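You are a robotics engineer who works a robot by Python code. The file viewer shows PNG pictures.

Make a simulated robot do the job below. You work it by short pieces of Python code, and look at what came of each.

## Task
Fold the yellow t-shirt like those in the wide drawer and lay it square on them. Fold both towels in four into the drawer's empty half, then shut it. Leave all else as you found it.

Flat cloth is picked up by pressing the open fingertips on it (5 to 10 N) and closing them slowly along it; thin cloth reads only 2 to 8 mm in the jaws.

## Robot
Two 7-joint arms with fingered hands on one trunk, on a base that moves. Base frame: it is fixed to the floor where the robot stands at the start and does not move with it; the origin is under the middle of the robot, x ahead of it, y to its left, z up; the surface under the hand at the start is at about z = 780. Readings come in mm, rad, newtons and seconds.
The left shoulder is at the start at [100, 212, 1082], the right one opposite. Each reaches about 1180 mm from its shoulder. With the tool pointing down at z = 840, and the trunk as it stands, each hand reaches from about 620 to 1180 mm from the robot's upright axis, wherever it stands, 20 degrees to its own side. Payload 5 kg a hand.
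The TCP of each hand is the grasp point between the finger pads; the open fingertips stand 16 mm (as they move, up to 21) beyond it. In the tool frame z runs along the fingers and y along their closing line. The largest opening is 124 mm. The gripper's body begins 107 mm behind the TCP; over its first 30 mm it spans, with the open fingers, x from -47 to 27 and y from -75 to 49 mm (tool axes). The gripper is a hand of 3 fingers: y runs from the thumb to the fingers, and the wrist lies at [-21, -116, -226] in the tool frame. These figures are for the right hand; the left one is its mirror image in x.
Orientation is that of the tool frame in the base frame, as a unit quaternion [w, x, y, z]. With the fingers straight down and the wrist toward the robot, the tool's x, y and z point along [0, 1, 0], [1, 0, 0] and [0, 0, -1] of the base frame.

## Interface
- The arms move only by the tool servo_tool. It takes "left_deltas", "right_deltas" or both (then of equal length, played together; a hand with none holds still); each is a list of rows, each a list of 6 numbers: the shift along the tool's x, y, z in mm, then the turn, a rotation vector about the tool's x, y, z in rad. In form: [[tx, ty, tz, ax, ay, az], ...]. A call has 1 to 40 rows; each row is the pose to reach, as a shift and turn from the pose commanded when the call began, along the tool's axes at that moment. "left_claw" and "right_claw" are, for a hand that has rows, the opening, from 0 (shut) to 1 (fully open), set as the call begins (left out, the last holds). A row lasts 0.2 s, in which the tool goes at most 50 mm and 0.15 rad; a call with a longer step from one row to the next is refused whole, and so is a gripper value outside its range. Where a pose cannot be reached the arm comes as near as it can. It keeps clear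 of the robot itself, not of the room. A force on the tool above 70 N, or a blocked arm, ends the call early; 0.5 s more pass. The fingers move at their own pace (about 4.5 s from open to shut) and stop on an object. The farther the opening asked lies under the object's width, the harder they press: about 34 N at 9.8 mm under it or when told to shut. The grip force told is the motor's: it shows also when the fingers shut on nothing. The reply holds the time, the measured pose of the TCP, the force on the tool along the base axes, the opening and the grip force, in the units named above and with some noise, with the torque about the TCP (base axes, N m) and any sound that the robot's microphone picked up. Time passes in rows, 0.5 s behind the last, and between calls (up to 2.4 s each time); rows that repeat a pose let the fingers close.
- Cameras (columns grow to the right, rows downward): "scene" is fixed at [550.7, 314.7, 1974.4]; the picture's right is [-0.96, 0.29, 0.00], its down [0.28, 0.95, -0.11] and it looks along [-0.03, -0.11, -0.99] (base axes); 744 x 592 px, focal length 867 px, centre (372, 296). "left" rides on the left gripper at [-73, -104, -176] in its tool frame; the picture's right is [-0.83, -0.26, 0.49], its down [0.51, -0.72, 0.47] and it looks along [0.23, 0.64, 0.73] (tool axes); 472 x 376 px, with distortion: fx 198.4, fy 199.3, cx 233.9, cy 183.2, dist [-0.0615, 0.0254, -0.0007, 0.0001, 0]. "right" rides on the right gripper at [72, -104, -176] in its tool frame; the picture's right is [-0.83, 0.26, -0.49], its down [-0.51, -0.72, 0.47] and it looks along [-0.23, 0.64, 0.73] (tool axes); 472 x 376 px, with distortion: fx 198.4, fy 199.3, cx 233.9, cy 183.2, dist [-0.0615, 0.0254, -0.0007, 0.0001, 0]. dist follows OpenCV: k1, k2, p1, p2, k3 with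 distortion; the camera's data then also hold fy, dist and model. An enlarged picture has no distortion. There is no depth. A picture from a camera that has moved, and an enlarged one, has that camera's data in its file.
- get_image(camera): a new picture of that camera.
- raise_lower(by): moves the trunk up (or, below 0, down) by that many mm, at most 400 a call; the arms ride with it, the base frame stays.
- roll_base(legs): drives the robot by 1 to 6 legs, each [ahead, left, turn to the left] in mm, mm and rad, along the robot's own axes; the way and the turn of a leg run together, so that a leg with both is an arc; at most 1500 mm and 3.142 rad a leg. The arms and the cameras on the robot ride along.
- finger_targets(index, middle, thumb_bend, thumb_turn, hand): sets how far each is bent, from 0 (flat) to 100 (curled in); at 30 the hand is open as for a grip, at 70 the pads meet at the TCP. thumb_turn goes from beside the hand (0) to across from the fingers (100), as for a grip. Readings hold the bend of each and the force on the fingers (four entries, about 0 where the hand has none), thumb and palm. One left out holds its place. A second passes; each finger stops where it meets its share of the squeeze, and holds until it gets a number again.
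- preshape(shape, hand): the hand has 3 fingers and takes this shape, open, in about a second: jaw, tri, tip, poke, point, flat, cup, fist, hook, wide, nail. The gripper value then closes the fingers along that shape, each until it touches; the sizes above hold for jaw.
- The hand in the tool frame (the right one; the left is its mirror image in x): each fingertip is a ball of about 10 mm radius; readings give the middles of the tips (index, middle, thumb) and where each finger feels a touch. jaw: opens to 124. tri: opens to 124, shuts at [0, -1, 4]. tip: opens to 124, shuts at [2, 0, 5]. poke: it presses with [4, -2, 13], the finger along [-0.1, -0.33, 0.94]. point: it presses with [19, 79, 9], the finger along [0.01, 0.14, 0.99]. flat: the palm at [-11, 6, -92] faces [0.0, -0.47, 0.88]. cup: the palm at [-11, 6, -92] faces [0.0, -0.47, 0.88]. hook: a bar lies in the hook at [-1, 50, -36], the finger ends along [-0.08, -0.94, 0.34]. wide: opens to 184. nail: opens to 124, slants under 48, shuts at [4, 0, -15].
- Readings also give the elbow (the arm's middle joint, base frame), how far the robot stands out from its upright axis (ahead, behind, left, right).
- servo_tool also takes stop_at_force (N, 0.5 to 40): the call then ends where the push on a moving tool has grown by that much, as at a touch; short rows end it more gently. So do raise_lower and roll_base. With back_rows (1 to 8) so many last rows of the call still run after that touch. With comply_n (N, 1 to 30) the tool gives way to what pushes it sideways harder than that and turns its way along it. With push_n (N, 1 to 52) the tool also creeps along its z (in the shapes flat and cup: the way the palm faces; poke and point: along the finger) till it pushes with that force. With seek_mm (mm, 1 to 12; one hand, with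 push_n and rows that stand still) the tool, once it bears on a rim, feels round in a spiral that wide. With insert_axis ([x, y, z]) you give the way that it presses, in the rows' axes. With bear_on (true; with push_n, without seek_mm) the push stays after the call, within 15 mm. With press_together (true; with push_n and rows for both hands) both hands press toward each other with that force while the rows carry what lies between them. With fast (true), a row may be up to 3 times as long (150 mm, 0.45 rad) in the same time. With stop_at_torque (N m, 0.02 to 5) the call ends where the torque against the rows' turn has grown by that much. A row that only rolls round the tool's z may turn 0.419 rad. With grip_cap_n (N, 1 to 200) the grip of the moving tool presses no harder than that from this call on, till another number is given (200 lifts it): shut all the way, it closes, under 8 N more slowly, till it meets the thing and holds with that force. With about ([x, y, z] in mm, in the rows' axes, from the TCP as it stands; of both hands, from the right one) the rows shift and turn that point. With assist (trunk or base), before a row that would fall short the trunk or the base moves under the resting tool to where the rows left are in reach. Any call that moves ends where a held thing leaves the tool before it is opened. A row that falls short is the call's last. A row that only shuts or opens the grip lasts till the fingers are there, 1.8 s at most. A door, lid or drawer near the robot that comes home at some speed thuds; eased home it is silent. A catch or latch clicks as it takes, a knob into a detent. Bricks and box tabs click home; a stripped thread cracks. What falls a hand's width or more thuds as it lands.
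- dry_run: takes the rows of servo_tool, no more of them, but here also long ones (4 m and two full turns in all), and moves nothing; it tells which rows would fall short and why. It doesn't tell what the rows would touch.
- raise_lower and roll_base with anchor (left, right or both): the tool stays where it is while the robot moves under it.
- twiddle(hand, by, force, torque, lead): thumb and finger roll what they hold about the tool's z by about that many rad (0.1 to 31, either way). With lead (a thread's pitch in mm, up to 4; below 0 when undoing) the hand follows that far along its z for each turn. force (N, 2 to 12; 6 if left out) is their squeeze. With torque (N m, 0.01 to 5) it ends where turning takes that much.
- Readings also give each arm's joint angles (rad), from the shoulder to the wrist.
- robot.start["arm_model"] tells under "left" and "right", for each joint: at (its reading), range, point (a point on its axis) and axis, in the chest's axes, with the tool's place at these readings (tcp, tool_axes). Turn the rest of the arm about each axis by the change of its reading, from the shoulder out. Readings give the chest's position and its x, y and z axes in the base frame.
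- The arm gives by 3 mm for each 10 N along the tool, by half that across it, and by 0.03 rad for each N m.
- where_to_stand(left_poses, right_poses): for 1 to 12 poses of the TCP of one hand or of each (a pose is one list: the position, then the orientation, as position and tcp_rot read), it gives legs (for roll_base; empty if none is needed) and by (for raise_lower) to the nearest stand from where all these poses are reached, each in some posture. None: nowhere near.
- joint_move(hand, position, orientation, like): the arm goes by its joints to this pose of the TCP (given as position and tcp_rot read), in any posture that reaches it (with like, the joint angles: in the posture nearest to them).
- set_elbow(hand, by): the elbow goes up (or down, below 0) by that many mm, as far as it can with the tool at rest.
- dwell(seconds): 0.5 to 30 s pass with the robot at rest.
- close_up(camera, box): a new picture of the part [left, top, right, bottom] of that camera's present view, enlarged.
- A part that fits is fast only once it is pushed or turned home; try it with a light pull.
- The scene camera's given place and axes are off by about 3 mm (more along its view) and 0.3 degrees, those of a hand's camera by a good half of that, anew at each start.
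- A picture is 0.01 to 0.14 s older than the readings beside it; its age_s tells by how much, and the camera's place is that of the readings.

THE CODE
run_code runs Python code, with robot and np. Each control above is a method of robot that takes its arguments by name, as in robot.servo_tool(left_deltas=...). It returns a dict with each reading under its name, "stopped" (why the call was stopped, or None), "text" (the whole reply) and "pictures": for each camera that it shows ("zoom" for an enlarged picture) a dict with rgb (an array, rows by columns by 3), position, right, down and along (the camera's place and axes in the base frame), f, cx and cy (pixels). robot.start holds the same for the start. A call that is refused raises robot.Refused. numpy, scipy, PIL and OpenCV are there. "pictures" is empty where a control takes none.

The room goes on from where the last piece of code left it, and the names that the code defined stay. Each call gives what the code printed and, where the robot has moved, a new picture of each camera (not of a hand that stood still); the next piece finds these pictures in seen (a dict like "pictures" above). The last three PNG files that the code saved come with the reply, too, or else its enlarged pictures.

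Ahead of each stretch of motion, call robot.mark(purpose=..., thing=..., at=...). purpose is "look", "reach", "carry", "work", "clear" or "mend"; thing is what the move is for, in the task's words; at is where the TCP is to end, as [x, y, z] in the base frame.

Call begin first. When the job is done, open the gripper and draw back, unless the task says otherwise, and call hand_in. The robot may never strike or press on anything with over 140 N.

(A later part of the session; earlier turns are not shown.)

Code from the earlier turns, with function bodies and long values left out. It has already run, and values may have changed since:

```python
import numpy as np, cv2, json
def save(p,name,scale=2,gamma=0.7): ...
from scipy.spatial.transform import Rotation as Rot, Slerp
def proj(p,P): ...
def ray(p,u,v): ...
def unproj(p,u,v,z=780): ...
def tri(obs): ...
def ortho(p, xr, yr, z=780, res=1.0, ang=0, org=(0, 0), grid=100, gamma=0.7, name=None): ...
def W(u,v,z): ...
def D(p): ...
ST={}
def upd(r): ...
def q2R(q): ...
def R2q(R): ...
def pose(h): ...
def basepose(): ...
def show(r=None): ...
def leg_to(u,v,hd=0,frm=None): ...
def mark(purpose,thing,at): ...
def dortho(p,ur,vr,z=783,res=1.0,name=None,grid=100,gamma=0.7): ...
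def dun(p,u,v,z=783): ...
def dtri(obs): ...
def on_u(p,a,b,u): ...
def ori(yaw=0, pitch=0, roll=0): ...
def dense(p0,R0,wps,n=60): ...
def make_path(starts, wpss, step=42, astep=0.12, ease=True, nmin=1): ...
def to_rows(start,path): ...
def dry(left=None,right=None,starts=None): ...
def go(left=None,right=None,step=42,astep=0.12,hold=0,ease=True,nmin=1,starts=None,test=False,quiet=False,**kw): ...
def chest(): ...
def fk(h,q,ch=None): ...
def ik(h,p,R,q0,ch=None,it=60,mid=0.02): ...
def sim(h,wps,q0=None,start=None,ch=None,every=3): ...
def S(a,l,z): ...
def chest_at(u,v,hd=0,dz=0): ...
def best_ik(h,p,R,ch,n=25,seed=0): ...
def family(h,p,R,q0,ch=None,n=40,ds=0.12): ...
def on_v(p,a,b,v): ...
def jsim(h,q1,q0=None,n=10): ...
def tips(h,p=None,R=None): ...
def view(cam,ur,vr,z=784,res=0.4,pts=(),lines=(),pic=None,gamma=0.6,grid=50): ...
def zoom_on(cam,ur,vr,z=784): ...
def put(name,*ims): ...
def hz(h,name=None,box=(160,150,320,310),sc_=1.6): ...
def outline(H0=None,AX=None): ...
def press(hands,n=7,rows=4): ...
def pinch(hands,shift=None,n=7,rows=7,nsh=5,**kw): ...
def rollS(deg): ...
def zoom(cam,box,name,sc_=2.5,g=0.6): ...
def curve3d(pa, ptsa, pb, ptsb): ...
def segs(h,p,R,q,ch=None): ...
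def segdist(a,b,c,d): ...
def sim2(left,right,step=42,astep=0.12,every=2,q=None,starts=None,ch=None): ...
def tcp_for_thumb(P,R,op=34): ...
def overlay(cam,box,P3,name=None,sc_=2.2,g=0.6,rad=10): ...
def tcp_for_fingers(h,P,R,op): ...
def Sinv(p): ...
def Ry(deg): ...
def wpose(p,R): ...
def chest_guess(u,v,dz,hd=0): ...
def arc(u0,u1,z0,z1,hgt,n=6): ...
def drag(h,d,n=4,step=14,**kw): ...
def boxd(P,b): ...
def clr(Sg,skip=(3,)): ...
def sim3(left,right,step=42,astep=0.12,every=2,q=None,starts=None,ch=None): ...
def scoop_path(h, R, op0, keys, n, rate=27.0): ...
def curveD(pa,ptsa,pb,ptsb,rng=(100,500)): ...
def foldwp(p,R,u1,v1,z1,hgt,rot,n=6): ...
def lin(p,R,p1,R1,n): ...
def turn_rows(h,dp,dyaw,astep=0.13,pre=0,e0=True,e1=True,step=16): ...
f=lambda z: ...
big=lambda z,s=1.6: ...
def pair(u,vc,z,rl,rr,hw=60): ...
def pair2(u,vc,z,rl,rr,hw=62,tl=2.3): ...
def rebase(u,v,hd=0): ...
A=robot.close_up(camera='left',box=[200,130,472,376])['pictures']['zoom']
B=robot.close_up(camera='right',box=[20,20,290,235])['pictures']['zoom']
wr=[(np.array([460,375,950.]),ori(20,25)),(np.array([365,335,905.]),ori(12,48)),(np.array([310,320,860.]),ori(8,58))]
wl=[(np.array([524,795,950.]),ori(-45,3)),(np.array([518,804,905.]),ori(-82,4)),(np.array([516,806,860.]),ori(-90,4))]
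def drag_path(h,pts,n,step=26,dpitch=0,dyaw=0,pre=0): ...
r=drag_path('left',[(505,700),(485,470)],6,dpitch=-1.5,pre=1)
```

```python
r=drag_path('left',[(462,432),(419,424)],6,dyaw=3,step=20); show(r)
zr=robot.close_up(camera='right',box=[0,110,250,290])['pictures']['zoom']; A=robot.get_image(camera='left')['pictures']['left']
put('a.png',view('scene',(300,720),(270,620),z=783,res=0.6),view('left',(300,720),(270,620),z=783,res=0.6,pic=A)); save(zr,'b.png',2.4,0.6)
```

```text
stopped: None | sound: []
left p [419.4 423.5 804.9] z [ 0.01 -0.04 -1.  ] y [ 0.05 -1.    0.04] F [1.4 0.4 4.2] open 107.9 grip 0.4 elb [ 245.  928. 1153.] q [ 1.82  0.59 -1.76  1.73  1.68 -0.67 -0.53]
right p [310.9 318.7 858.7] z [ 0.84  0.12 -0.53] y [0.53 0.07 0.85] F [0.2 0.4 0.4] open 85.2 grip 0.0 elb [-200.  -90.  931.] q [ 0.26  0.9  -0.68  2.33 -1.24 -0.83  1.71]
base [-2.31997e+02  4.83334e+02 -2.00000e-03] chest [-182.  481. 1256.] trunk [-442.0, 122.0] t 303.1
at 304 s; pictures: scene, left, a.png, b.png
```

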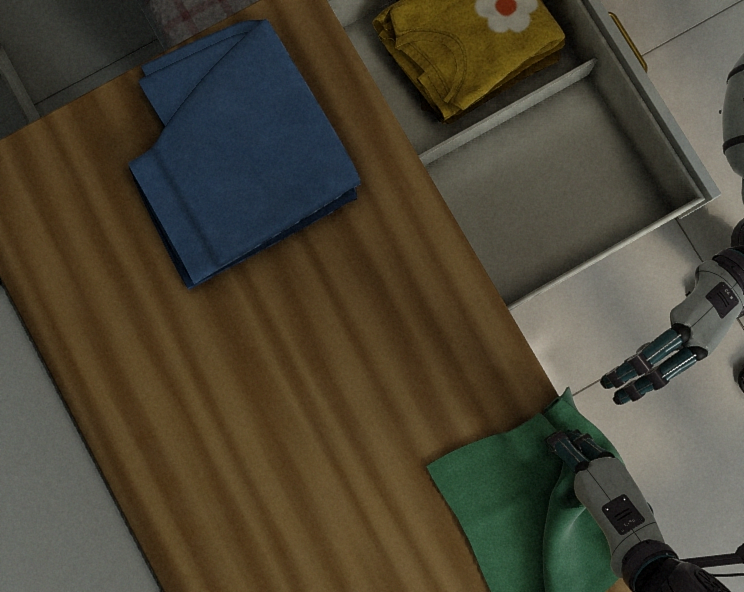

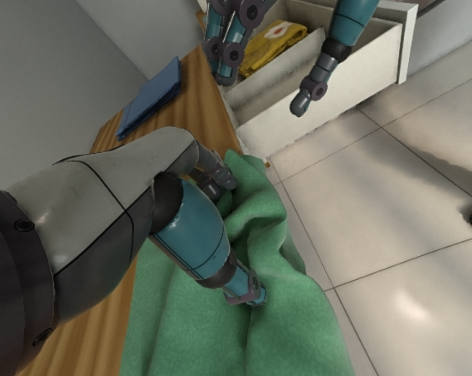

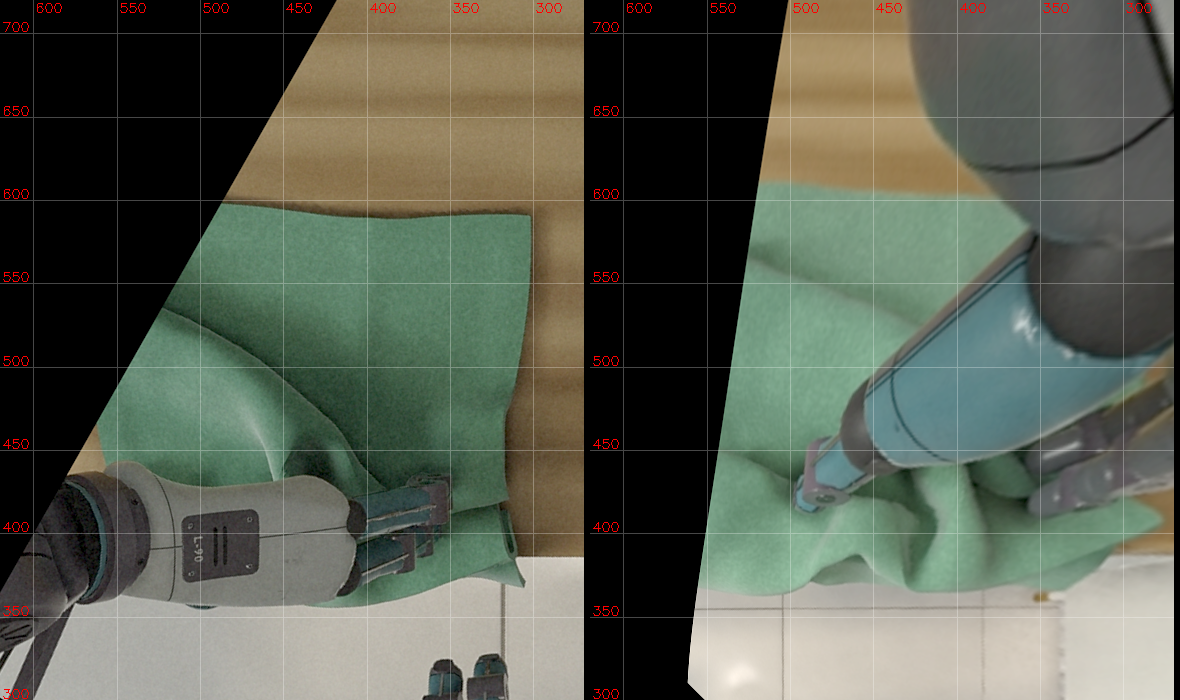

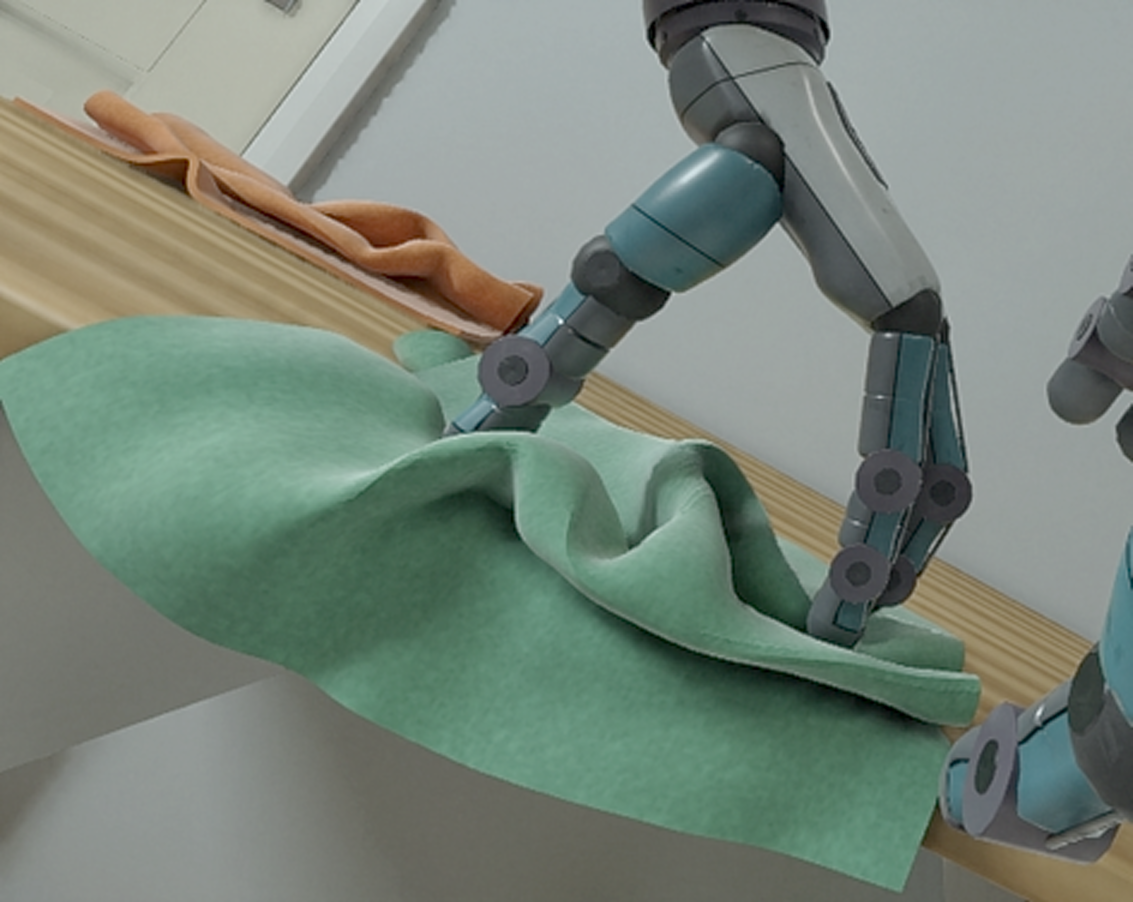

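```python
sc=robot.get_image(camera='scene')['pictures']['scene']
print('NR',dtri([(zr,903/2.4,890/2.4),(sc,570,387)]))
for u in (360,375): print(u,[on_u(zr,x/2.4,y/2.4,u) for x,y in[(903,890),(700,835),(470,765),(290,668),(100,555),(0,400)]])
print('edge',on_u(zr,1000/2.4,868/2.4,385),on_u(zr,5/2.4,352/2.4,385))
pl,Rl=pose('left'); pr,Rr=pose('right')
RL=ori(-18,68); RR=ori(4,58)
wl=[(pl+[0,5,60],ori(-85,5)),(np.array([420,490,900.]),ori(-62,22)),(np.array([370,560,885.]),ori(-35,50)),(np.array([320,585,830.]),ori(-20,66)),(tcp_for_thumb((315,575,745),RL,96),RL)]
wr=[(pr,Rr),(pr+[2,2,-10],ori(7,58)),(pr+[5,4,-25],ori(6,58)),(pr+[10,8,-45],ori(5,58)),(tcp_for_thumb((310,330,735),RR,96),RR)]
q=sim3(wl,wr,every=3); r=go(left=wl,right=wr,test=True)
```

```text
NR (array([360.6, 308.1, 754.8]), [array([-2.7, -2. ]), array([-0.5, -1.5])])
360 [array([360., 306., 755.]), array([360., 363., 744.]), array([360., 425., 734.]), array([360., 477., 736.]), array([360., 531., 740.]), array([360., 573., 762.])]
375 [array([375., 303., 748.]), array([375., 363., 737.]), array([375., 429., 727.]), array([375., 484., 729.]), array([375., 541., 733.]), array([375., 585., 756.])]
edge [385. 276. 763.] [385. 600. 764.]
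0 gap 66  | l err0 j4:0.76 elb[ 239  937 1154] clr87(2 top) | r err0 j4:0.19 elb[-203  -88  930] clr65(1 front)
3 gap 93  | l err0 j4:0.59 elb[ 189 1003 1149] clr149(2 top) | r err0 j4:0.19 elb[-209  -81  923] clr62(1 front)
6 gap 131  | l err0 j4:0.44 elb[ 110 1061 1106] clr155(2 top) | r err0 j4:0.21 elb[-216  -70  913] clr54(1 front)
9 gap 153  | l err0 j4:0.31 elb[ -15 1074  997] clr140(2 top) | r err0 j4:0.23 elb[-221  -62  905] clr49(1 front)
12 gap 168  | l err0 j4:0.25 elb[-190  991  872] clr130(2 top) | r err0 j4:0.25 elb[-227  -52  897] clr41(1 front)
15 gap 147  | l err0 j4:0.41 elb[-342  761  807] clr105(2 top) | r err0 j4:0.33 elb[-227  -27  876] clr17(1 front)
16 gap 131  | l err0 j4:0.46 elb[-337  736  802] clr92(2 top) | r err0 j4:0.38 elb[-222  -17  867] clr6(1 front)
17 rows: every row is in reach
left fingertips at the last pose, as now bent (base frame): [[225.0, 619.0, 854.0], [226.0, 643.0, 853.0], [175.0, 633.0, 735.0]]
right fingertips at the last pose, as now bent (base frame): [[283.0, 417.0, 827.0], [290.0, 393.0, 828.0], [232.0, 392.0, 740.0]]
at 304 s; pictures: scene
```

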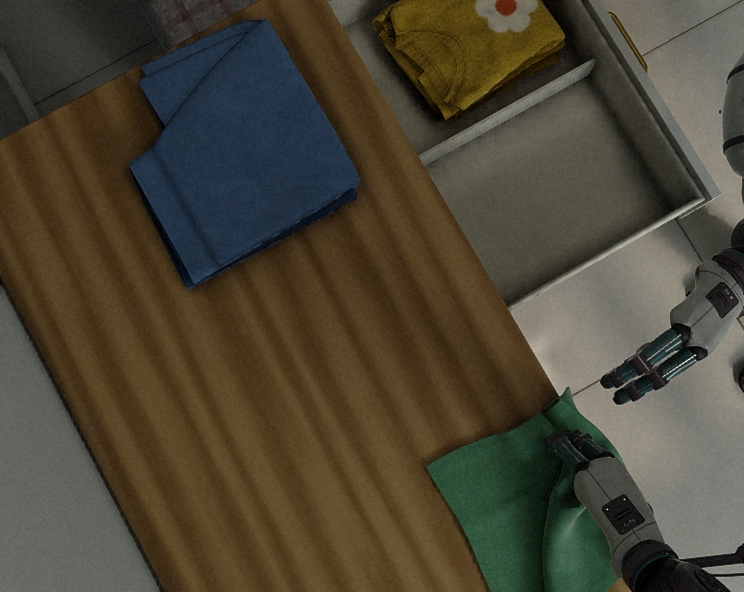

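```python
RR=ori(-14,56)
wr=[(pr,Rr),(pr+[2,4,-5],ori(2,57)),(pr+[5,8,-20],ori(-5,57)),(pr+[12,8,-45],ori(-11,56)),(tcp_for_thumb((312,333,738),RR,96),RR)]
q=sim3(wl,wr,every=4)
st={'left':wl[-1],'right':wr[-1]}
q2=sim3([(tcp_for_thumb((340,572,725),RL,96),RL),(tcp_for_thumb((385,570,725),RL,96),RL)],[(tcp_for_thumb((340,328,724),RR,96),RR),(tcp_for_thumb((382,326,724),RR,96),RR)],every=1,q=q,starts=st)
```

```text
0 gap 66  | l err0 j4:0.76 elb[ 239  937 1154] clr87(2 top) | r err0 j4:0.19 elb[-203  -88  930] clr65(1 front)
4 gap 106  | l err0 j4:0.53 elb[ 164 1027 1140] clr155(2 top) | r err0 j4:0.19 elb[-214  -63  905] clr65(1 front)
8 gap 141  | l err0 j4:0.35 elb[  32 1077 1038] clr146(2 top) | r err0 j4:0.20 elb[-226  -28  876] clr62(1 front)
12 gap 156  | l err0 j4:0.25 elb[-190  991  872] clr130(2 top) | r err0 j4:0.24 elb[-238    9  851] clr58(1 front)
16 gap 85  | l err0 j4:0.46 elb[-337  736  802] clr92(2 top) | r err0 j4:0.38 elb[-234   66  819] clr39(1 front)
0 gap 88  | l err0 j2:0.49 elb[-323  731  796] clr73(2 top) | r err0 j4:0.43 elb[-223   69  815] clr26(1 front)
1 gap 89  | l err0 j2:0.49 elb[-285  732  785] clr37(2 top) | r err0 j4:0.49 elb[-195   78  809] clr8(1 front)
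2 gap 88  | l err0 j2:0.50 elb[-267  734  781] clr22(2 top) | r err0 j4:0.51 elb[-184   82  806] clr2(1 front)
at 304 s; pictures: none, as the robot has not moved
```

```python
mark('reach','green towel (near corners)',(370,330,797))
r=upd(robot.set_elbow(hand='right',by=110)); show(r)
pr,Rr=pose('right'); RR=ori(0,58)
wr=[(pr,Rr),(pr+[2,2,-5],ori(6,58)),(pr+[5,4,-20],ori(4,58)),(pr+[12,8,-45],ori(1,58)),(tcp_for_thumb((312,330,738),RR,96),RR)]
q=sim3(wl,wr,every=4); r=go(left=wl,right=wr,test=True)
```

```text
stopped: None | sound: []
left p [419.4 423.3 804.7] z [ 0.   -0.04 -1.  ] y [ 0.05 -1.    0.04] F [0.5 1.2 4.7] open 107.9 grip 1.2 elb [ 244.  927. 1153.] q [ 1.82  0.58 -1.76  1.72  1.68 -0.67 -0.53]
right p [311.9 318.3 858.6] z [ 0.84  0.12 -0.53] y [0.53 0.07 0.85] F [0.2 0.5 0.2] open 85.2 grip 0.0 elb [ -28. -141. 1039.] q [ 1.04  1.1  -1.6   2.32 -1.17 -1.29  1.91]
base [-2.31997e+02  4.83334e+02 -2.00000e-03] chest [-181.  481. 1257.] trunk [-442.0, 122.0] t 306.6
0 gap 65  | l err0 j4:0.76 elb[ 239  936 1154] clr87(2 top) | r err0 j4:0.19 elb[ -34 -141 1036] clr74(1 front)
4 gap 107  | l err0 j4:0.53 elb[ 164 1026 1140] clr155(2 top) | r err0 j4:0.20 elb[ -51 -135 1016] clr72(1 front)
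8 gap 145  | l err0 j4:0.35 elb[  32 1077 1038] clr146(2 top) | r err0 j4:0.21 elb[ -66 -127  995] clr67(1 front)
12 gap 167  | l err0 j4:0.25 elb[-190  991  873] clr130(2 top) | r err0 j4:0.24 elb[ -82 -114  972] clr55(1 front)
16 gap 120  | l err0 j4:0.46 elb[-337  736  803] clr92(2 top) | r err0 j4:0.37 elb[-91 -80 927] clr18(1 front)
17 rows: every row is in reach
left fingertips at the last pose, as now bent (base frame): [[225.0, 619.0, 854.0], [226.0, 643.0, 853.0], [175.0, 633.0, 735.0]]
right fingertips at the last pose, as now bent (base frame): [[285.0, 413.0, 831.0], [291.0, 389.0, 831.0], [233.0, 392.0, 743.0]]
at 307 s; pictures: scene
```

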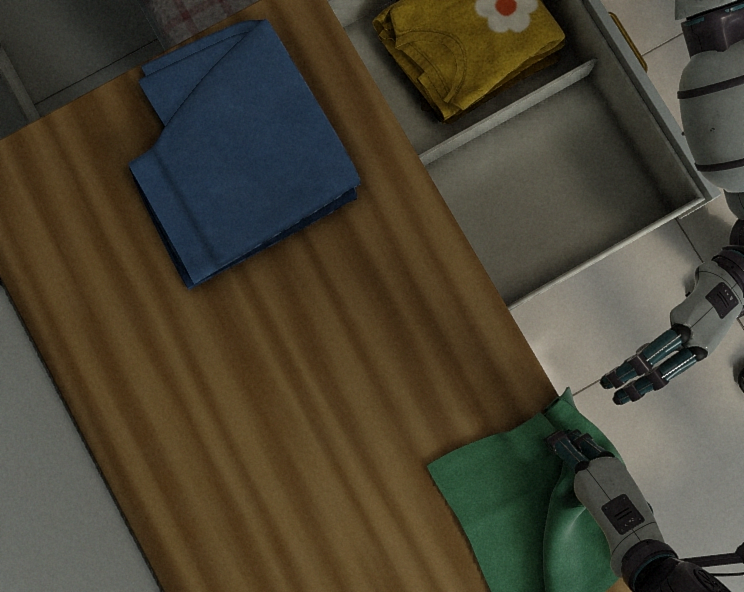

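```python
RR=ori(-6,55)
wr=[(pr,Rr),(pr+[2,2,-5],ori(4,57)),(pr+[5,4,-20],ori(0,56)),(pr+[14,8,-45],ori(-4,55)),(tcp_for_thumb((315,332,745),RR,96),RR)]
r=go(left=wl,right=wr,left_claw=96/124,right_claw=96/124)
print(clr(segs('right',*pose('right'),np.array(ST['right_joint angles']))[3]))
zl=robot.close_up(camera='left',box=[150,140,450,330])['pictures']['zoom']; zr=robot.close_up(camera='right',box=[10,100,310,320])['pictures']['zoom']
put('a.png',big(zl),big(zr))
```

```text
stopped: stopped in row 3 (left hand): the held thing left the tool; the commanded pose is now the measured one | sound: []
left p [420.2 436.6 873.7] z [ 0.03 -0.15 -0.99] y [ 0.17 -0.97  0.15] F [-0.2 -0.1 -0.3] open 95.7 grip 0.1 elb [ 221.  972. 1181.] q [ 1.87  0.7  -1.73  1.85  1.65 -0.59 -0.38]
right p [312.3 318.2 858.3] z [ 0.84  0.11 -0.53] y [0.53 0.06 0.85] F [0.2 0.1 0.3] open 97.8 grip 0.1 elb [ -28. -139. 1036.] q [ 1.03  1.09 -1.59  2.33 -1.16 -1.31  1.9 ]
base [-2.31922e+02  4.83214e+02 -2.00000e-03] chest [-181.  480. 1256.] trunk [-442.0, 122.0] t 307.9
["left joints allow a turn about the tool's z of: [2.967, -2.967]", "right joints allow a turn about the tool's z of: [3.142, -4.712]", 'stopped in row 3 (left hand): the held thing left the tool; the commanded pose is now the measured one']
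(np.float64(74.77040237290788), 1, 'front')
at 309 s; pictures: scene, right, left, a.png
```

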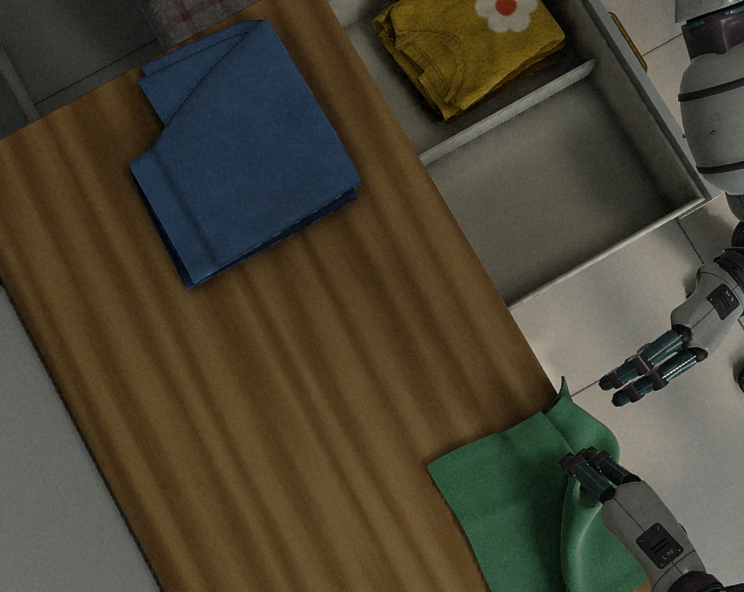

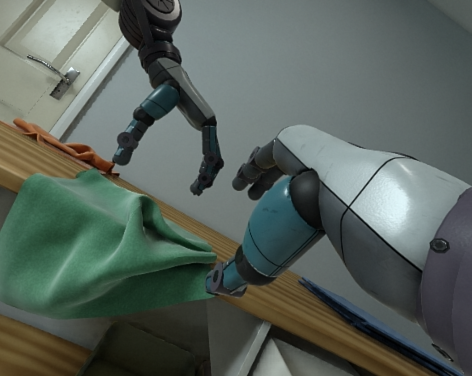

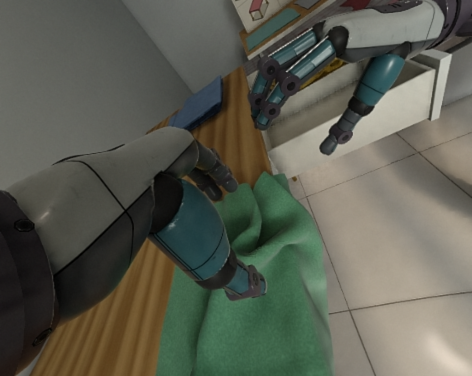

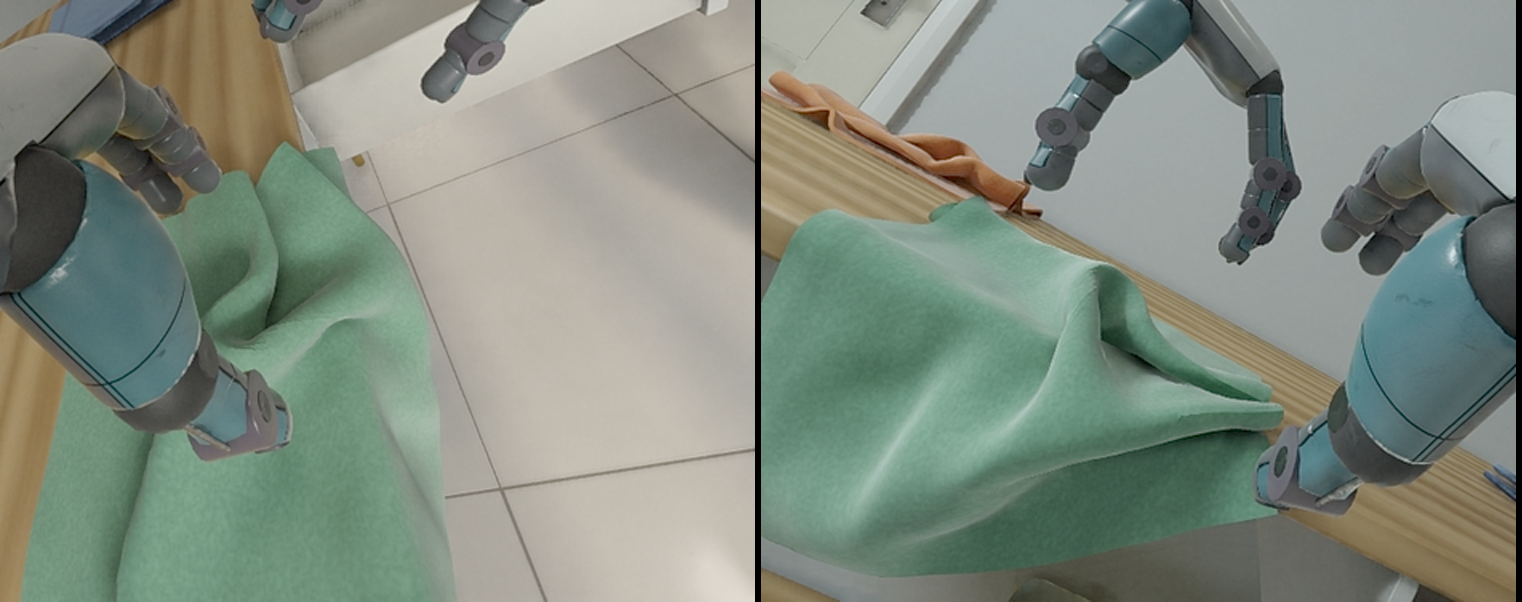

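```python
B=robot.get_image(camera='right')['pictures']['right']; A=robot.get_image(camera='left')['pictures']['left']
put('a.png',big(seen['right']),big(B))
put('b.png',view('scene',(300,720),(270,620),z=783,res=0.6),view('left',(300,720),(270,620),z=783,res=0.6,pic=A))
for u in (350,375): print(u,[on_u(B,x,y,u) for x,y in[(0,305),(30,314),(60,318),(120,315),(205,299),(0,230),(28,178)]])
```

```text
350 [array([350., 491., 668.]), array([350., 462., 670.]), array([350., 434., 677.]), array([350., 379., 705.]), array([350., 300., 762.]), array([350., 535., 731.]), array([350., 544., 791.])]
375 [array([375., 503., 648.]), array([375., 471., 650.]), array([375., 440., 658.]), array([375., 380., 689.]), array([375., 293., 752.]), array([375., 552., 718.]), array([375., 562., 783.])]
at 309 s; pictures: a.png, b.png
```

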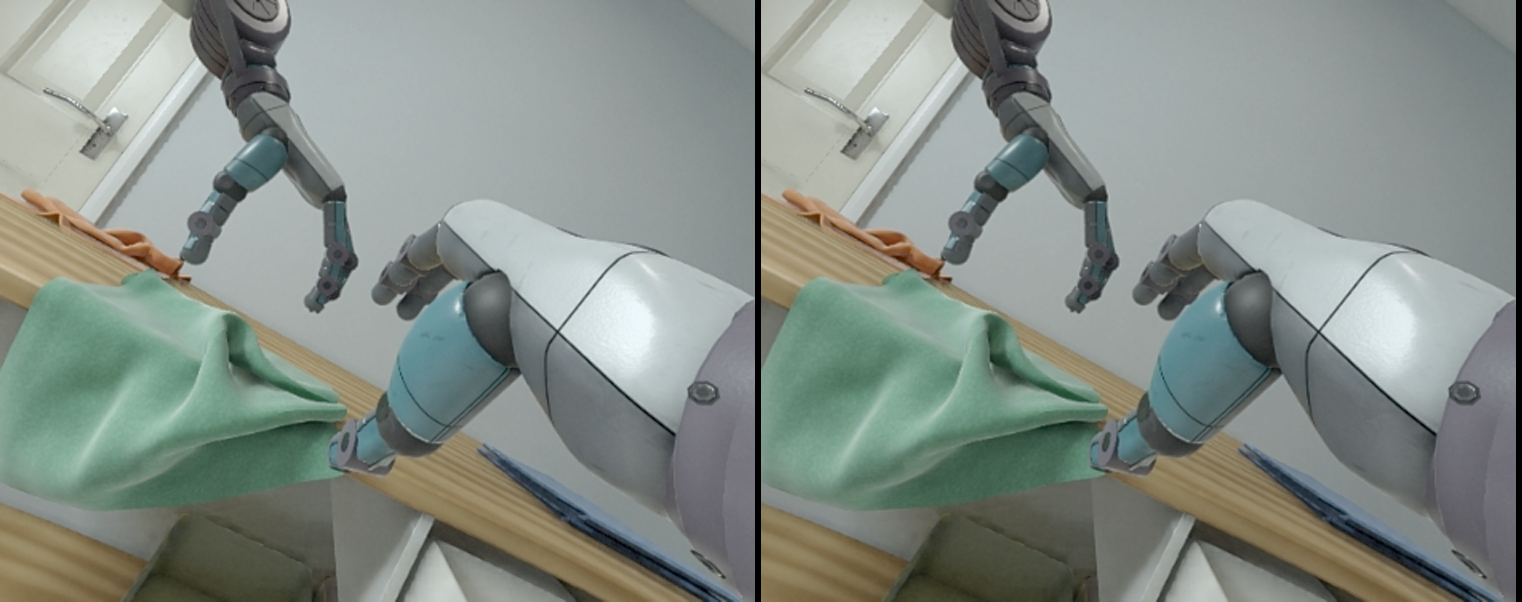

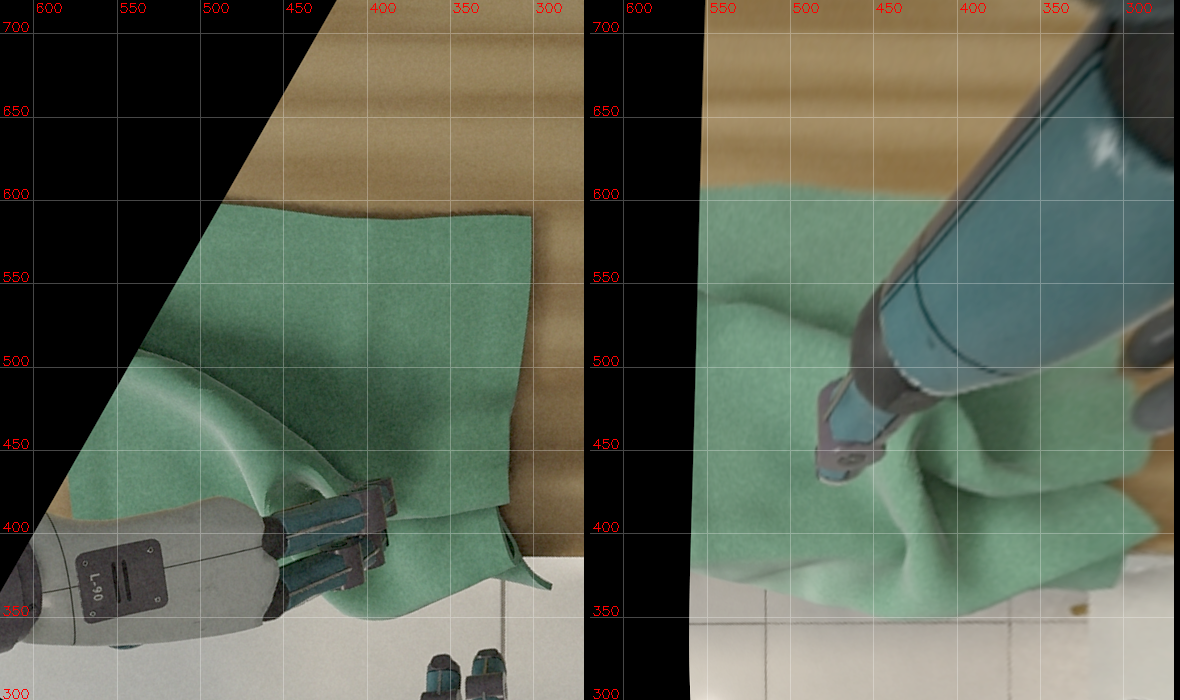

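```python
pl,Rl=pose('left'); pr,Rr=pose('right'); RLp=ori(-65,7)
P=tcp_for_thumb((412,553,803),RLp,96); print(P)
wl=[(np.array([P[0],P[1]-20,872.]),ori(-72,8)),(P+[0,0,35],RLp),(P,RLp)]
wr=[(pr+[2,0,-12],ori(3,57)),(pr+[10,-2,-40],ori(-2,56)),(tcp_for_thumb((312,316,750),RR,96),RR)]
q=sim3(wl,wr,every=2,step=28)
mark('mend','green towel (left corner hangs too low)',P+[95,0,0])
r=go(left=wl,right=wr,step=28,left_claw=100/124,quiet=True); print(r['stopped'])
r=press(['left'],n=6,rows=5); show(r); print(tips('left').round(0))
print(clr(segs('right',*pose('right'),np.array(ST['right_joint angles']))[3]))
```

```text
[436.594107   500.25776734 813.16792972]
0 gap 91  | l err0 j4:0.66 elb[ 214  980 1174] clr134(2 top) | r err0 j4:0.19 elb[ -31 -137 1028] clr76(1 front)
2 gap 128  | l err0 j4:0.62 elb[ 189 1008 1166] clr127(2 top) | r err0 j4:0.22 elb[ -36 -120  996] clr66(1 front)
4 gap 127  | l err0 j4:0.63 elb[ 178 1011 1136] clr84(2 top) | r err0 j4:0.31 elb[-38 -94 959] clr45(1 front)
5 gap 124  | l err0 j4:0.64 elb[ 176 1009 1125] clr74(2 top) | r err0 j4:0.33 elb[-41 -89 951] clr43(1 front)
None
stopped: None | sound: []
left p [437.4 498.5 805. ] z [ 0.05 -0.1  -0.99] y [ 0.42 -0.9   0.11] F [-0.3 -0.1  5.6] open 100.0 grip 0.1 elb [ 194. 1001. 1161.] q [ 1.81  0.77 -1.8   1.85  1.29 -0.5   0.01]
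right p [342.  312.5 801.2] z [ 0.82 -0.09 -0.57] y [ 0.57 -0.06  0.82] F [0.2 0.3 0. ] open 97.8 grip 0.0 elb [ -4. -92. 975.] q [ 0.99  0.92 -1.54  2.19 -1.05 -1.51  1.83]
base [-2.31997e+02  4.83334e+02 -2.00000e-03] chest [-182.  481. 1258.] trunk [-442.0, 122.0] t 312.4
[[454. 441. 807.]
 [476. 450. 807.]
 [413. 553. 794.]]
(np.float64(48.559826516006055), 1, 'front')
at 312 s; pictures: scene, right, left
```

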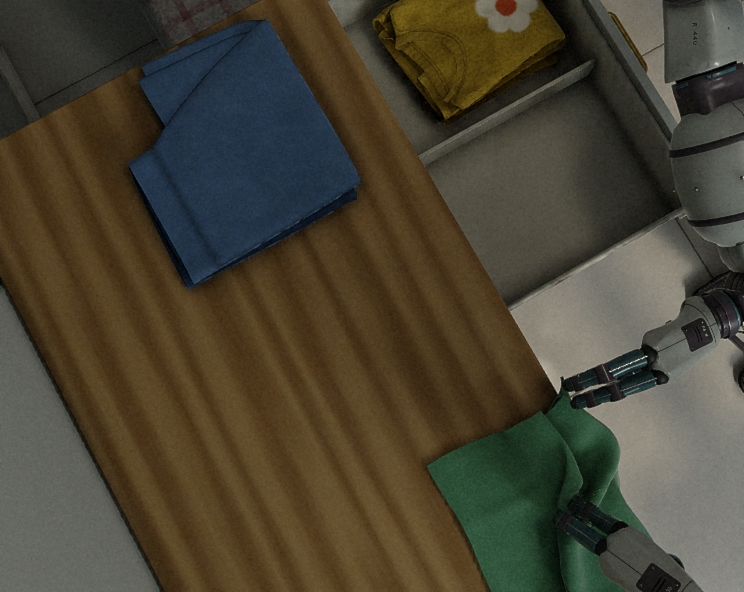

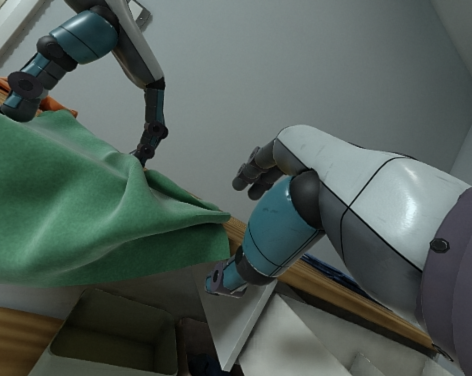

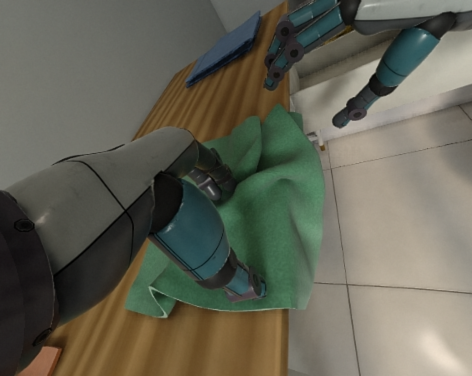

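```python
A=robot.get_image(camera='left')['pictures']['left']; print([on_u(A,305,308,u) for u in(365,375,380)],dun(A,288,308,783))
p,R=pose('left')
r=drag_path('left',[(p[0]+85,p[1])],6,step=20); show(r)
A=robot.close_up(camera='left',box=[180,90,460,340])['pictures']['zoom']; B=robot.close_up(camera='right',box=[0,90,280,320])['pictures']['zoom']
put('a.png',big(A),big(B))
```

```text
[array([365., 567., 799.]), array([375., 564., 761.]), array([380., 562., 743.])] [383.11104103 566.90526185 783.        ]
stopped: None | sound: []
left p [522.2 498.3 805.3] z [ 0.04 -0.1  -0.99] y [ 0.42 -0.9   0.11] F [-1.9 -0.4  4. ] open 102.2 grip 0.0 elb [ 220.  964. 1151.] q [ 1.8   0.68 -1.73  1.61  1.58 -0.54 -0.29]
right p [341.9 312.5 801.3] z [ 0.82 -0.09 -0.57] y [ 0.57 -0.06  0.82] F [0.2 0.3 0. ] open 97.8 grip 0.1 elb [ -4. -92. 975.] q [ 0.99  0.92 -1.54  2.19 -1.05 -1.51  1.83]
base [-2.31997e+02  4.83334e+02 -2.00000e-03] chest [-182.  481. 1258.] trunk [-442.0, 122.0] t 314.1
at 315 s; pictures: scene, left, a.png
```

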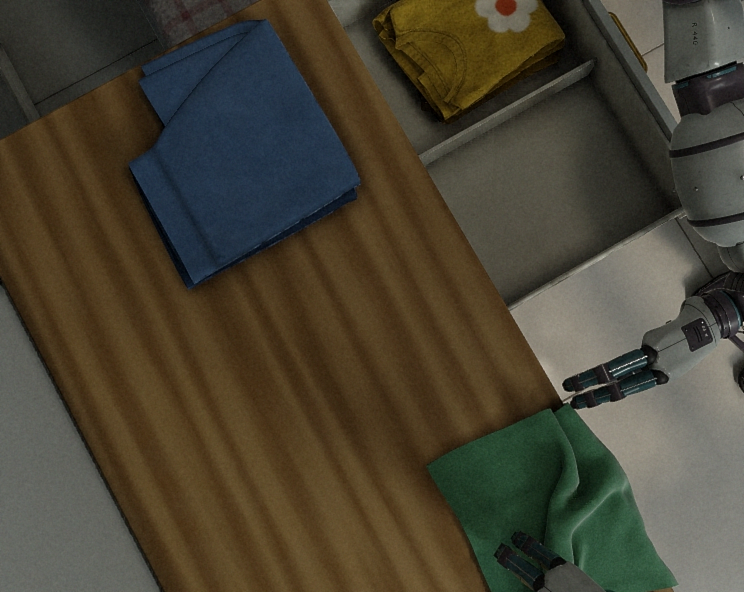

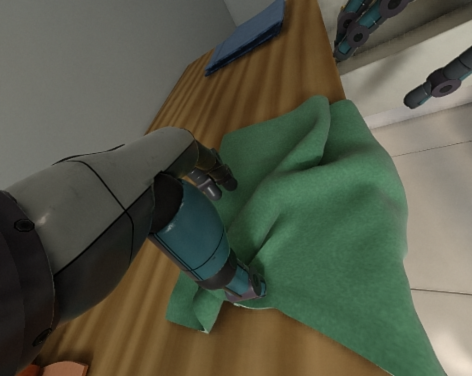

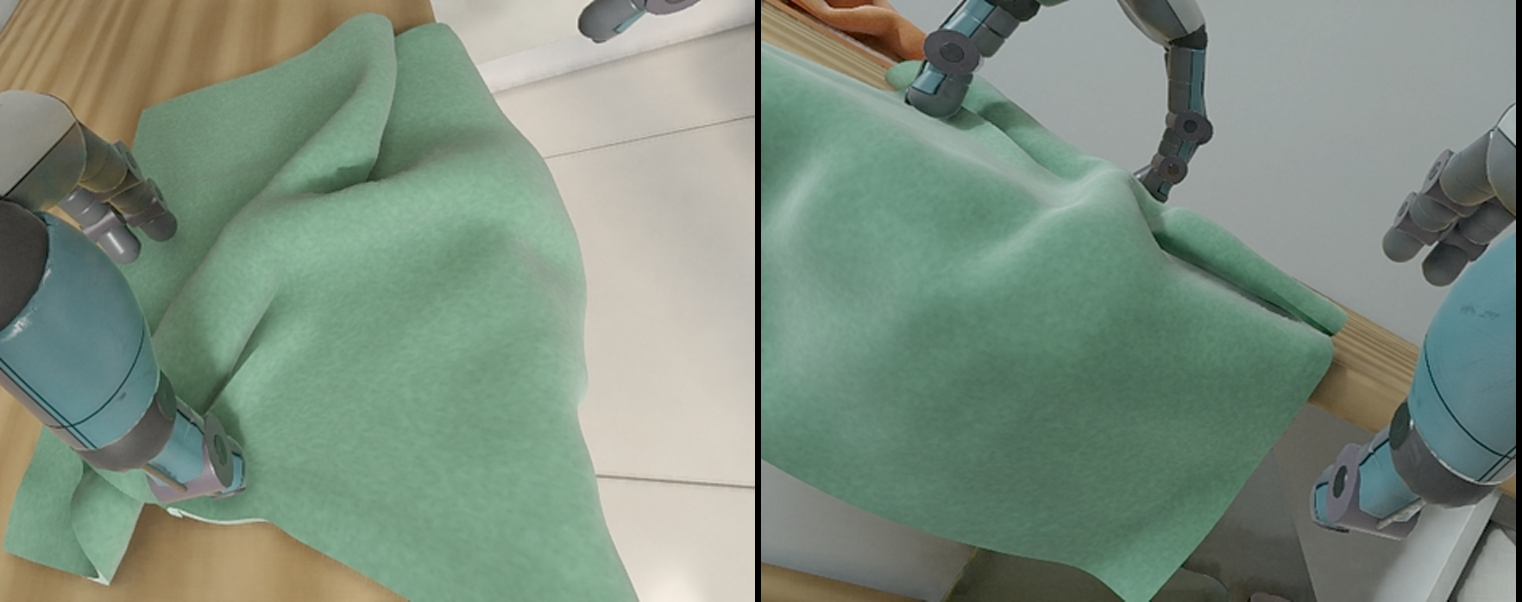

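```python
A=robot.get_image(camera='left')['pictures']['left']; B=robot.get_image(camera='right')['pictures']['right']
put('a.png',big(A),big(B))
put('b.png',view('scene',(300,720),(270,680),z=783,res=0.6),view('left',(300,720),(270,680),z=783,res=0.6,pic=A))
```

```text
at 315 s; pictures: a.png, b.png
```

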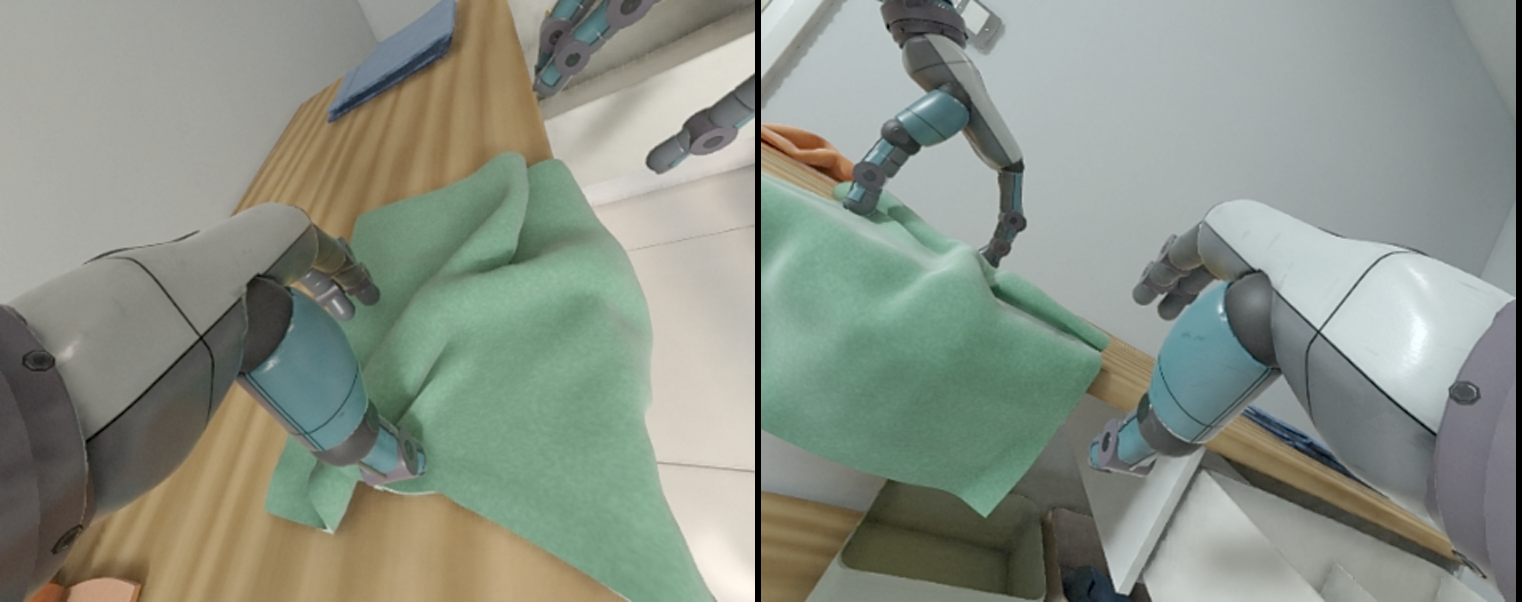

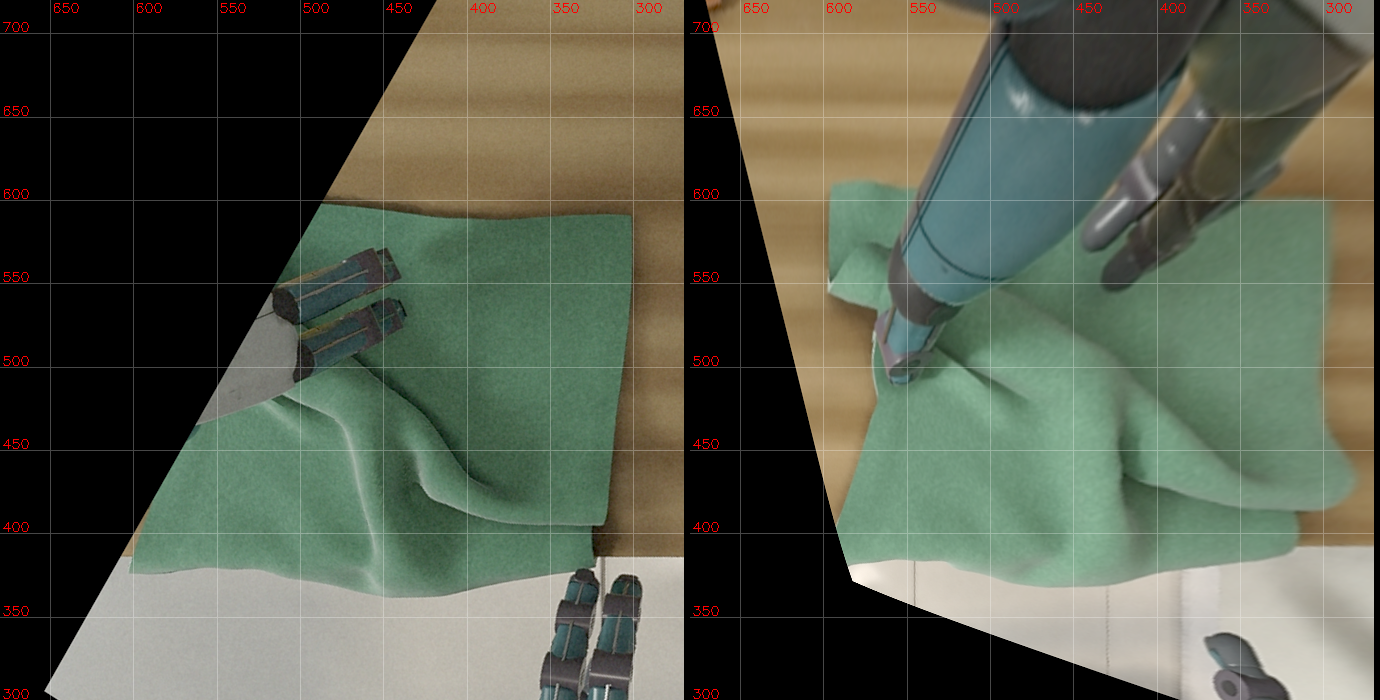

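```python
for u in (365,378): print(u,[on_u(B,x/1.6,y/1.6,u) for x,y in[(226,516),(190,490),(100,468),(0,428),(328,390)]])
pr,Rr=pose('right'); RR=ori(-4,50)
P0=tcp_for_fingers('right',(408,352,800),RR,98); print(P0,P0+RR@[0,-60,3])
q=sim3(None,[(P0+[-15,-10,25],RR),(P0,RR),(P0+[70,0,-3],RR)],every=1,step=25)
```

```text
365 [array([365., 343., 659.]), array([365., 373., 668.]), array([365., 426., 666.]), array([365., 478., 672.]), array([365., 324., 765.])]
378 [array([378., 339., 649.]), array([378., 371., 660.]), array([378., 427., 657.]), array([378., 482., 663.]), array([378., 319., 762.])]
[366.5911688 358.4041342 758.0173159] [330.41039531 360.93414034 710.12628649]
0 gap 165  | r err0 j4:0.33 elb[ -7 -85 965] clr52(1 front)
1 gap 147  | r err0 j4:0.34 elb[ -5 -73 952] clr54(1 front)
2 gap 137  | r err0 j4:0.39 elb[ -6 -60 938] clr42(1 front)
3 gap 123  | r err0 j4:0.44 elb[ -5 -51 929] clr31(2 top)
4 gap 107  | r err0 j4:0.48 elb[ -1 -45 925] clr11(2 top)
5 gap 93  | r err0 j4:0.52 elb[  4 -38 921] clr-4(2 top)
6 gap 87  | r err0 j4:0.54 elb[  4 -34 917] clr-9(2 top)
at 315 s; pictures: none, as the robot has not moved
```

```python
RRp=ori(-2,42)
wr=[(pr+[0,8,45],ori(-5,52)),(tcp_for_thumb((365,340,838),RRp,98),RRp),(tcp_for_thumb((404,345,826),RRp,98),RRp),(tcp_for_thumb((407,345,803),RRp,98),RRp)]
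q=sim3(None,wr+[(tcp_for_thumb((495,345,797),RRp,98),RRp)],every=2,step=30)
mark('mend','green towel (right corner hangs too low)',tcp_for_thumb((495,345,797),RRp,98))
r=go(right=wr,step=30,quiet=True); print(r['stopped'])
r=press(['right'],n=4,rows=5); show(r); print(tips('right').round(0))
put('a.png',big(robot.close_up(camera='left',box=[220,50,460,240])['pictures']['zoom']),big(robot.close_up(camera='right',box=[90,150,330,340])['pictures']['zoom']))
```

```text
0 gap 173  | r err0 j4:0.29 elb[-10 -95 977] clr64(1 front)
2 gap 144  | r err0 j4:0.17 elb[  -3 -101  989] clr124(1 front)
4 gap 100  | r err0 j4:0.21 elb[ 24 -91 994] clr126(2 top)
6 gap 79  | r err0 j4:0.33 elb[ 31 -73 975] clr95(2 top)
8 gap 64  | r err0 j4:0.45 elb[ 44 -56 964] clr82(2 top)
10 gap 49  | r err0 j4:0.54 elb[ 58 -40 957] clr82(2 top)
None
stopped: None | sound: []
left p [523.  498.6 805.1] z [ 0.05 -0.11 -0.99] y [ 0.42 -0.9   0.12] F [-0.4  0.3  3.1] open 97.0 grip 0.0 elb [ 220.  965. 1150.] q [ 1.8   0.68 -1.73  1.61  1.58 -0.53 -0.3 ]
right p [453.2 343.4 840.4] z [ 0.67 -0.03 -0.74] y [ 0.74 -0.02  0.67] F [-0.5  0.3  1.1] open 91.9 grip 0.1 elb [  63.  -78. 1007.] q [ 1.2   0.88 -1.41  2.16 -0.54 -1.29  1.64]
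base [-2.31997e+02  4.83334e+02 -2.00000e-03] chest [-181.  481. 1256.] trunk [-442.0, 122.0] t 318.9
[[499. 351. 875.]
 [499. 326. 875.]
 [412. 344. 800.]]
at 319 s; pictures: scene, right, a.png
```

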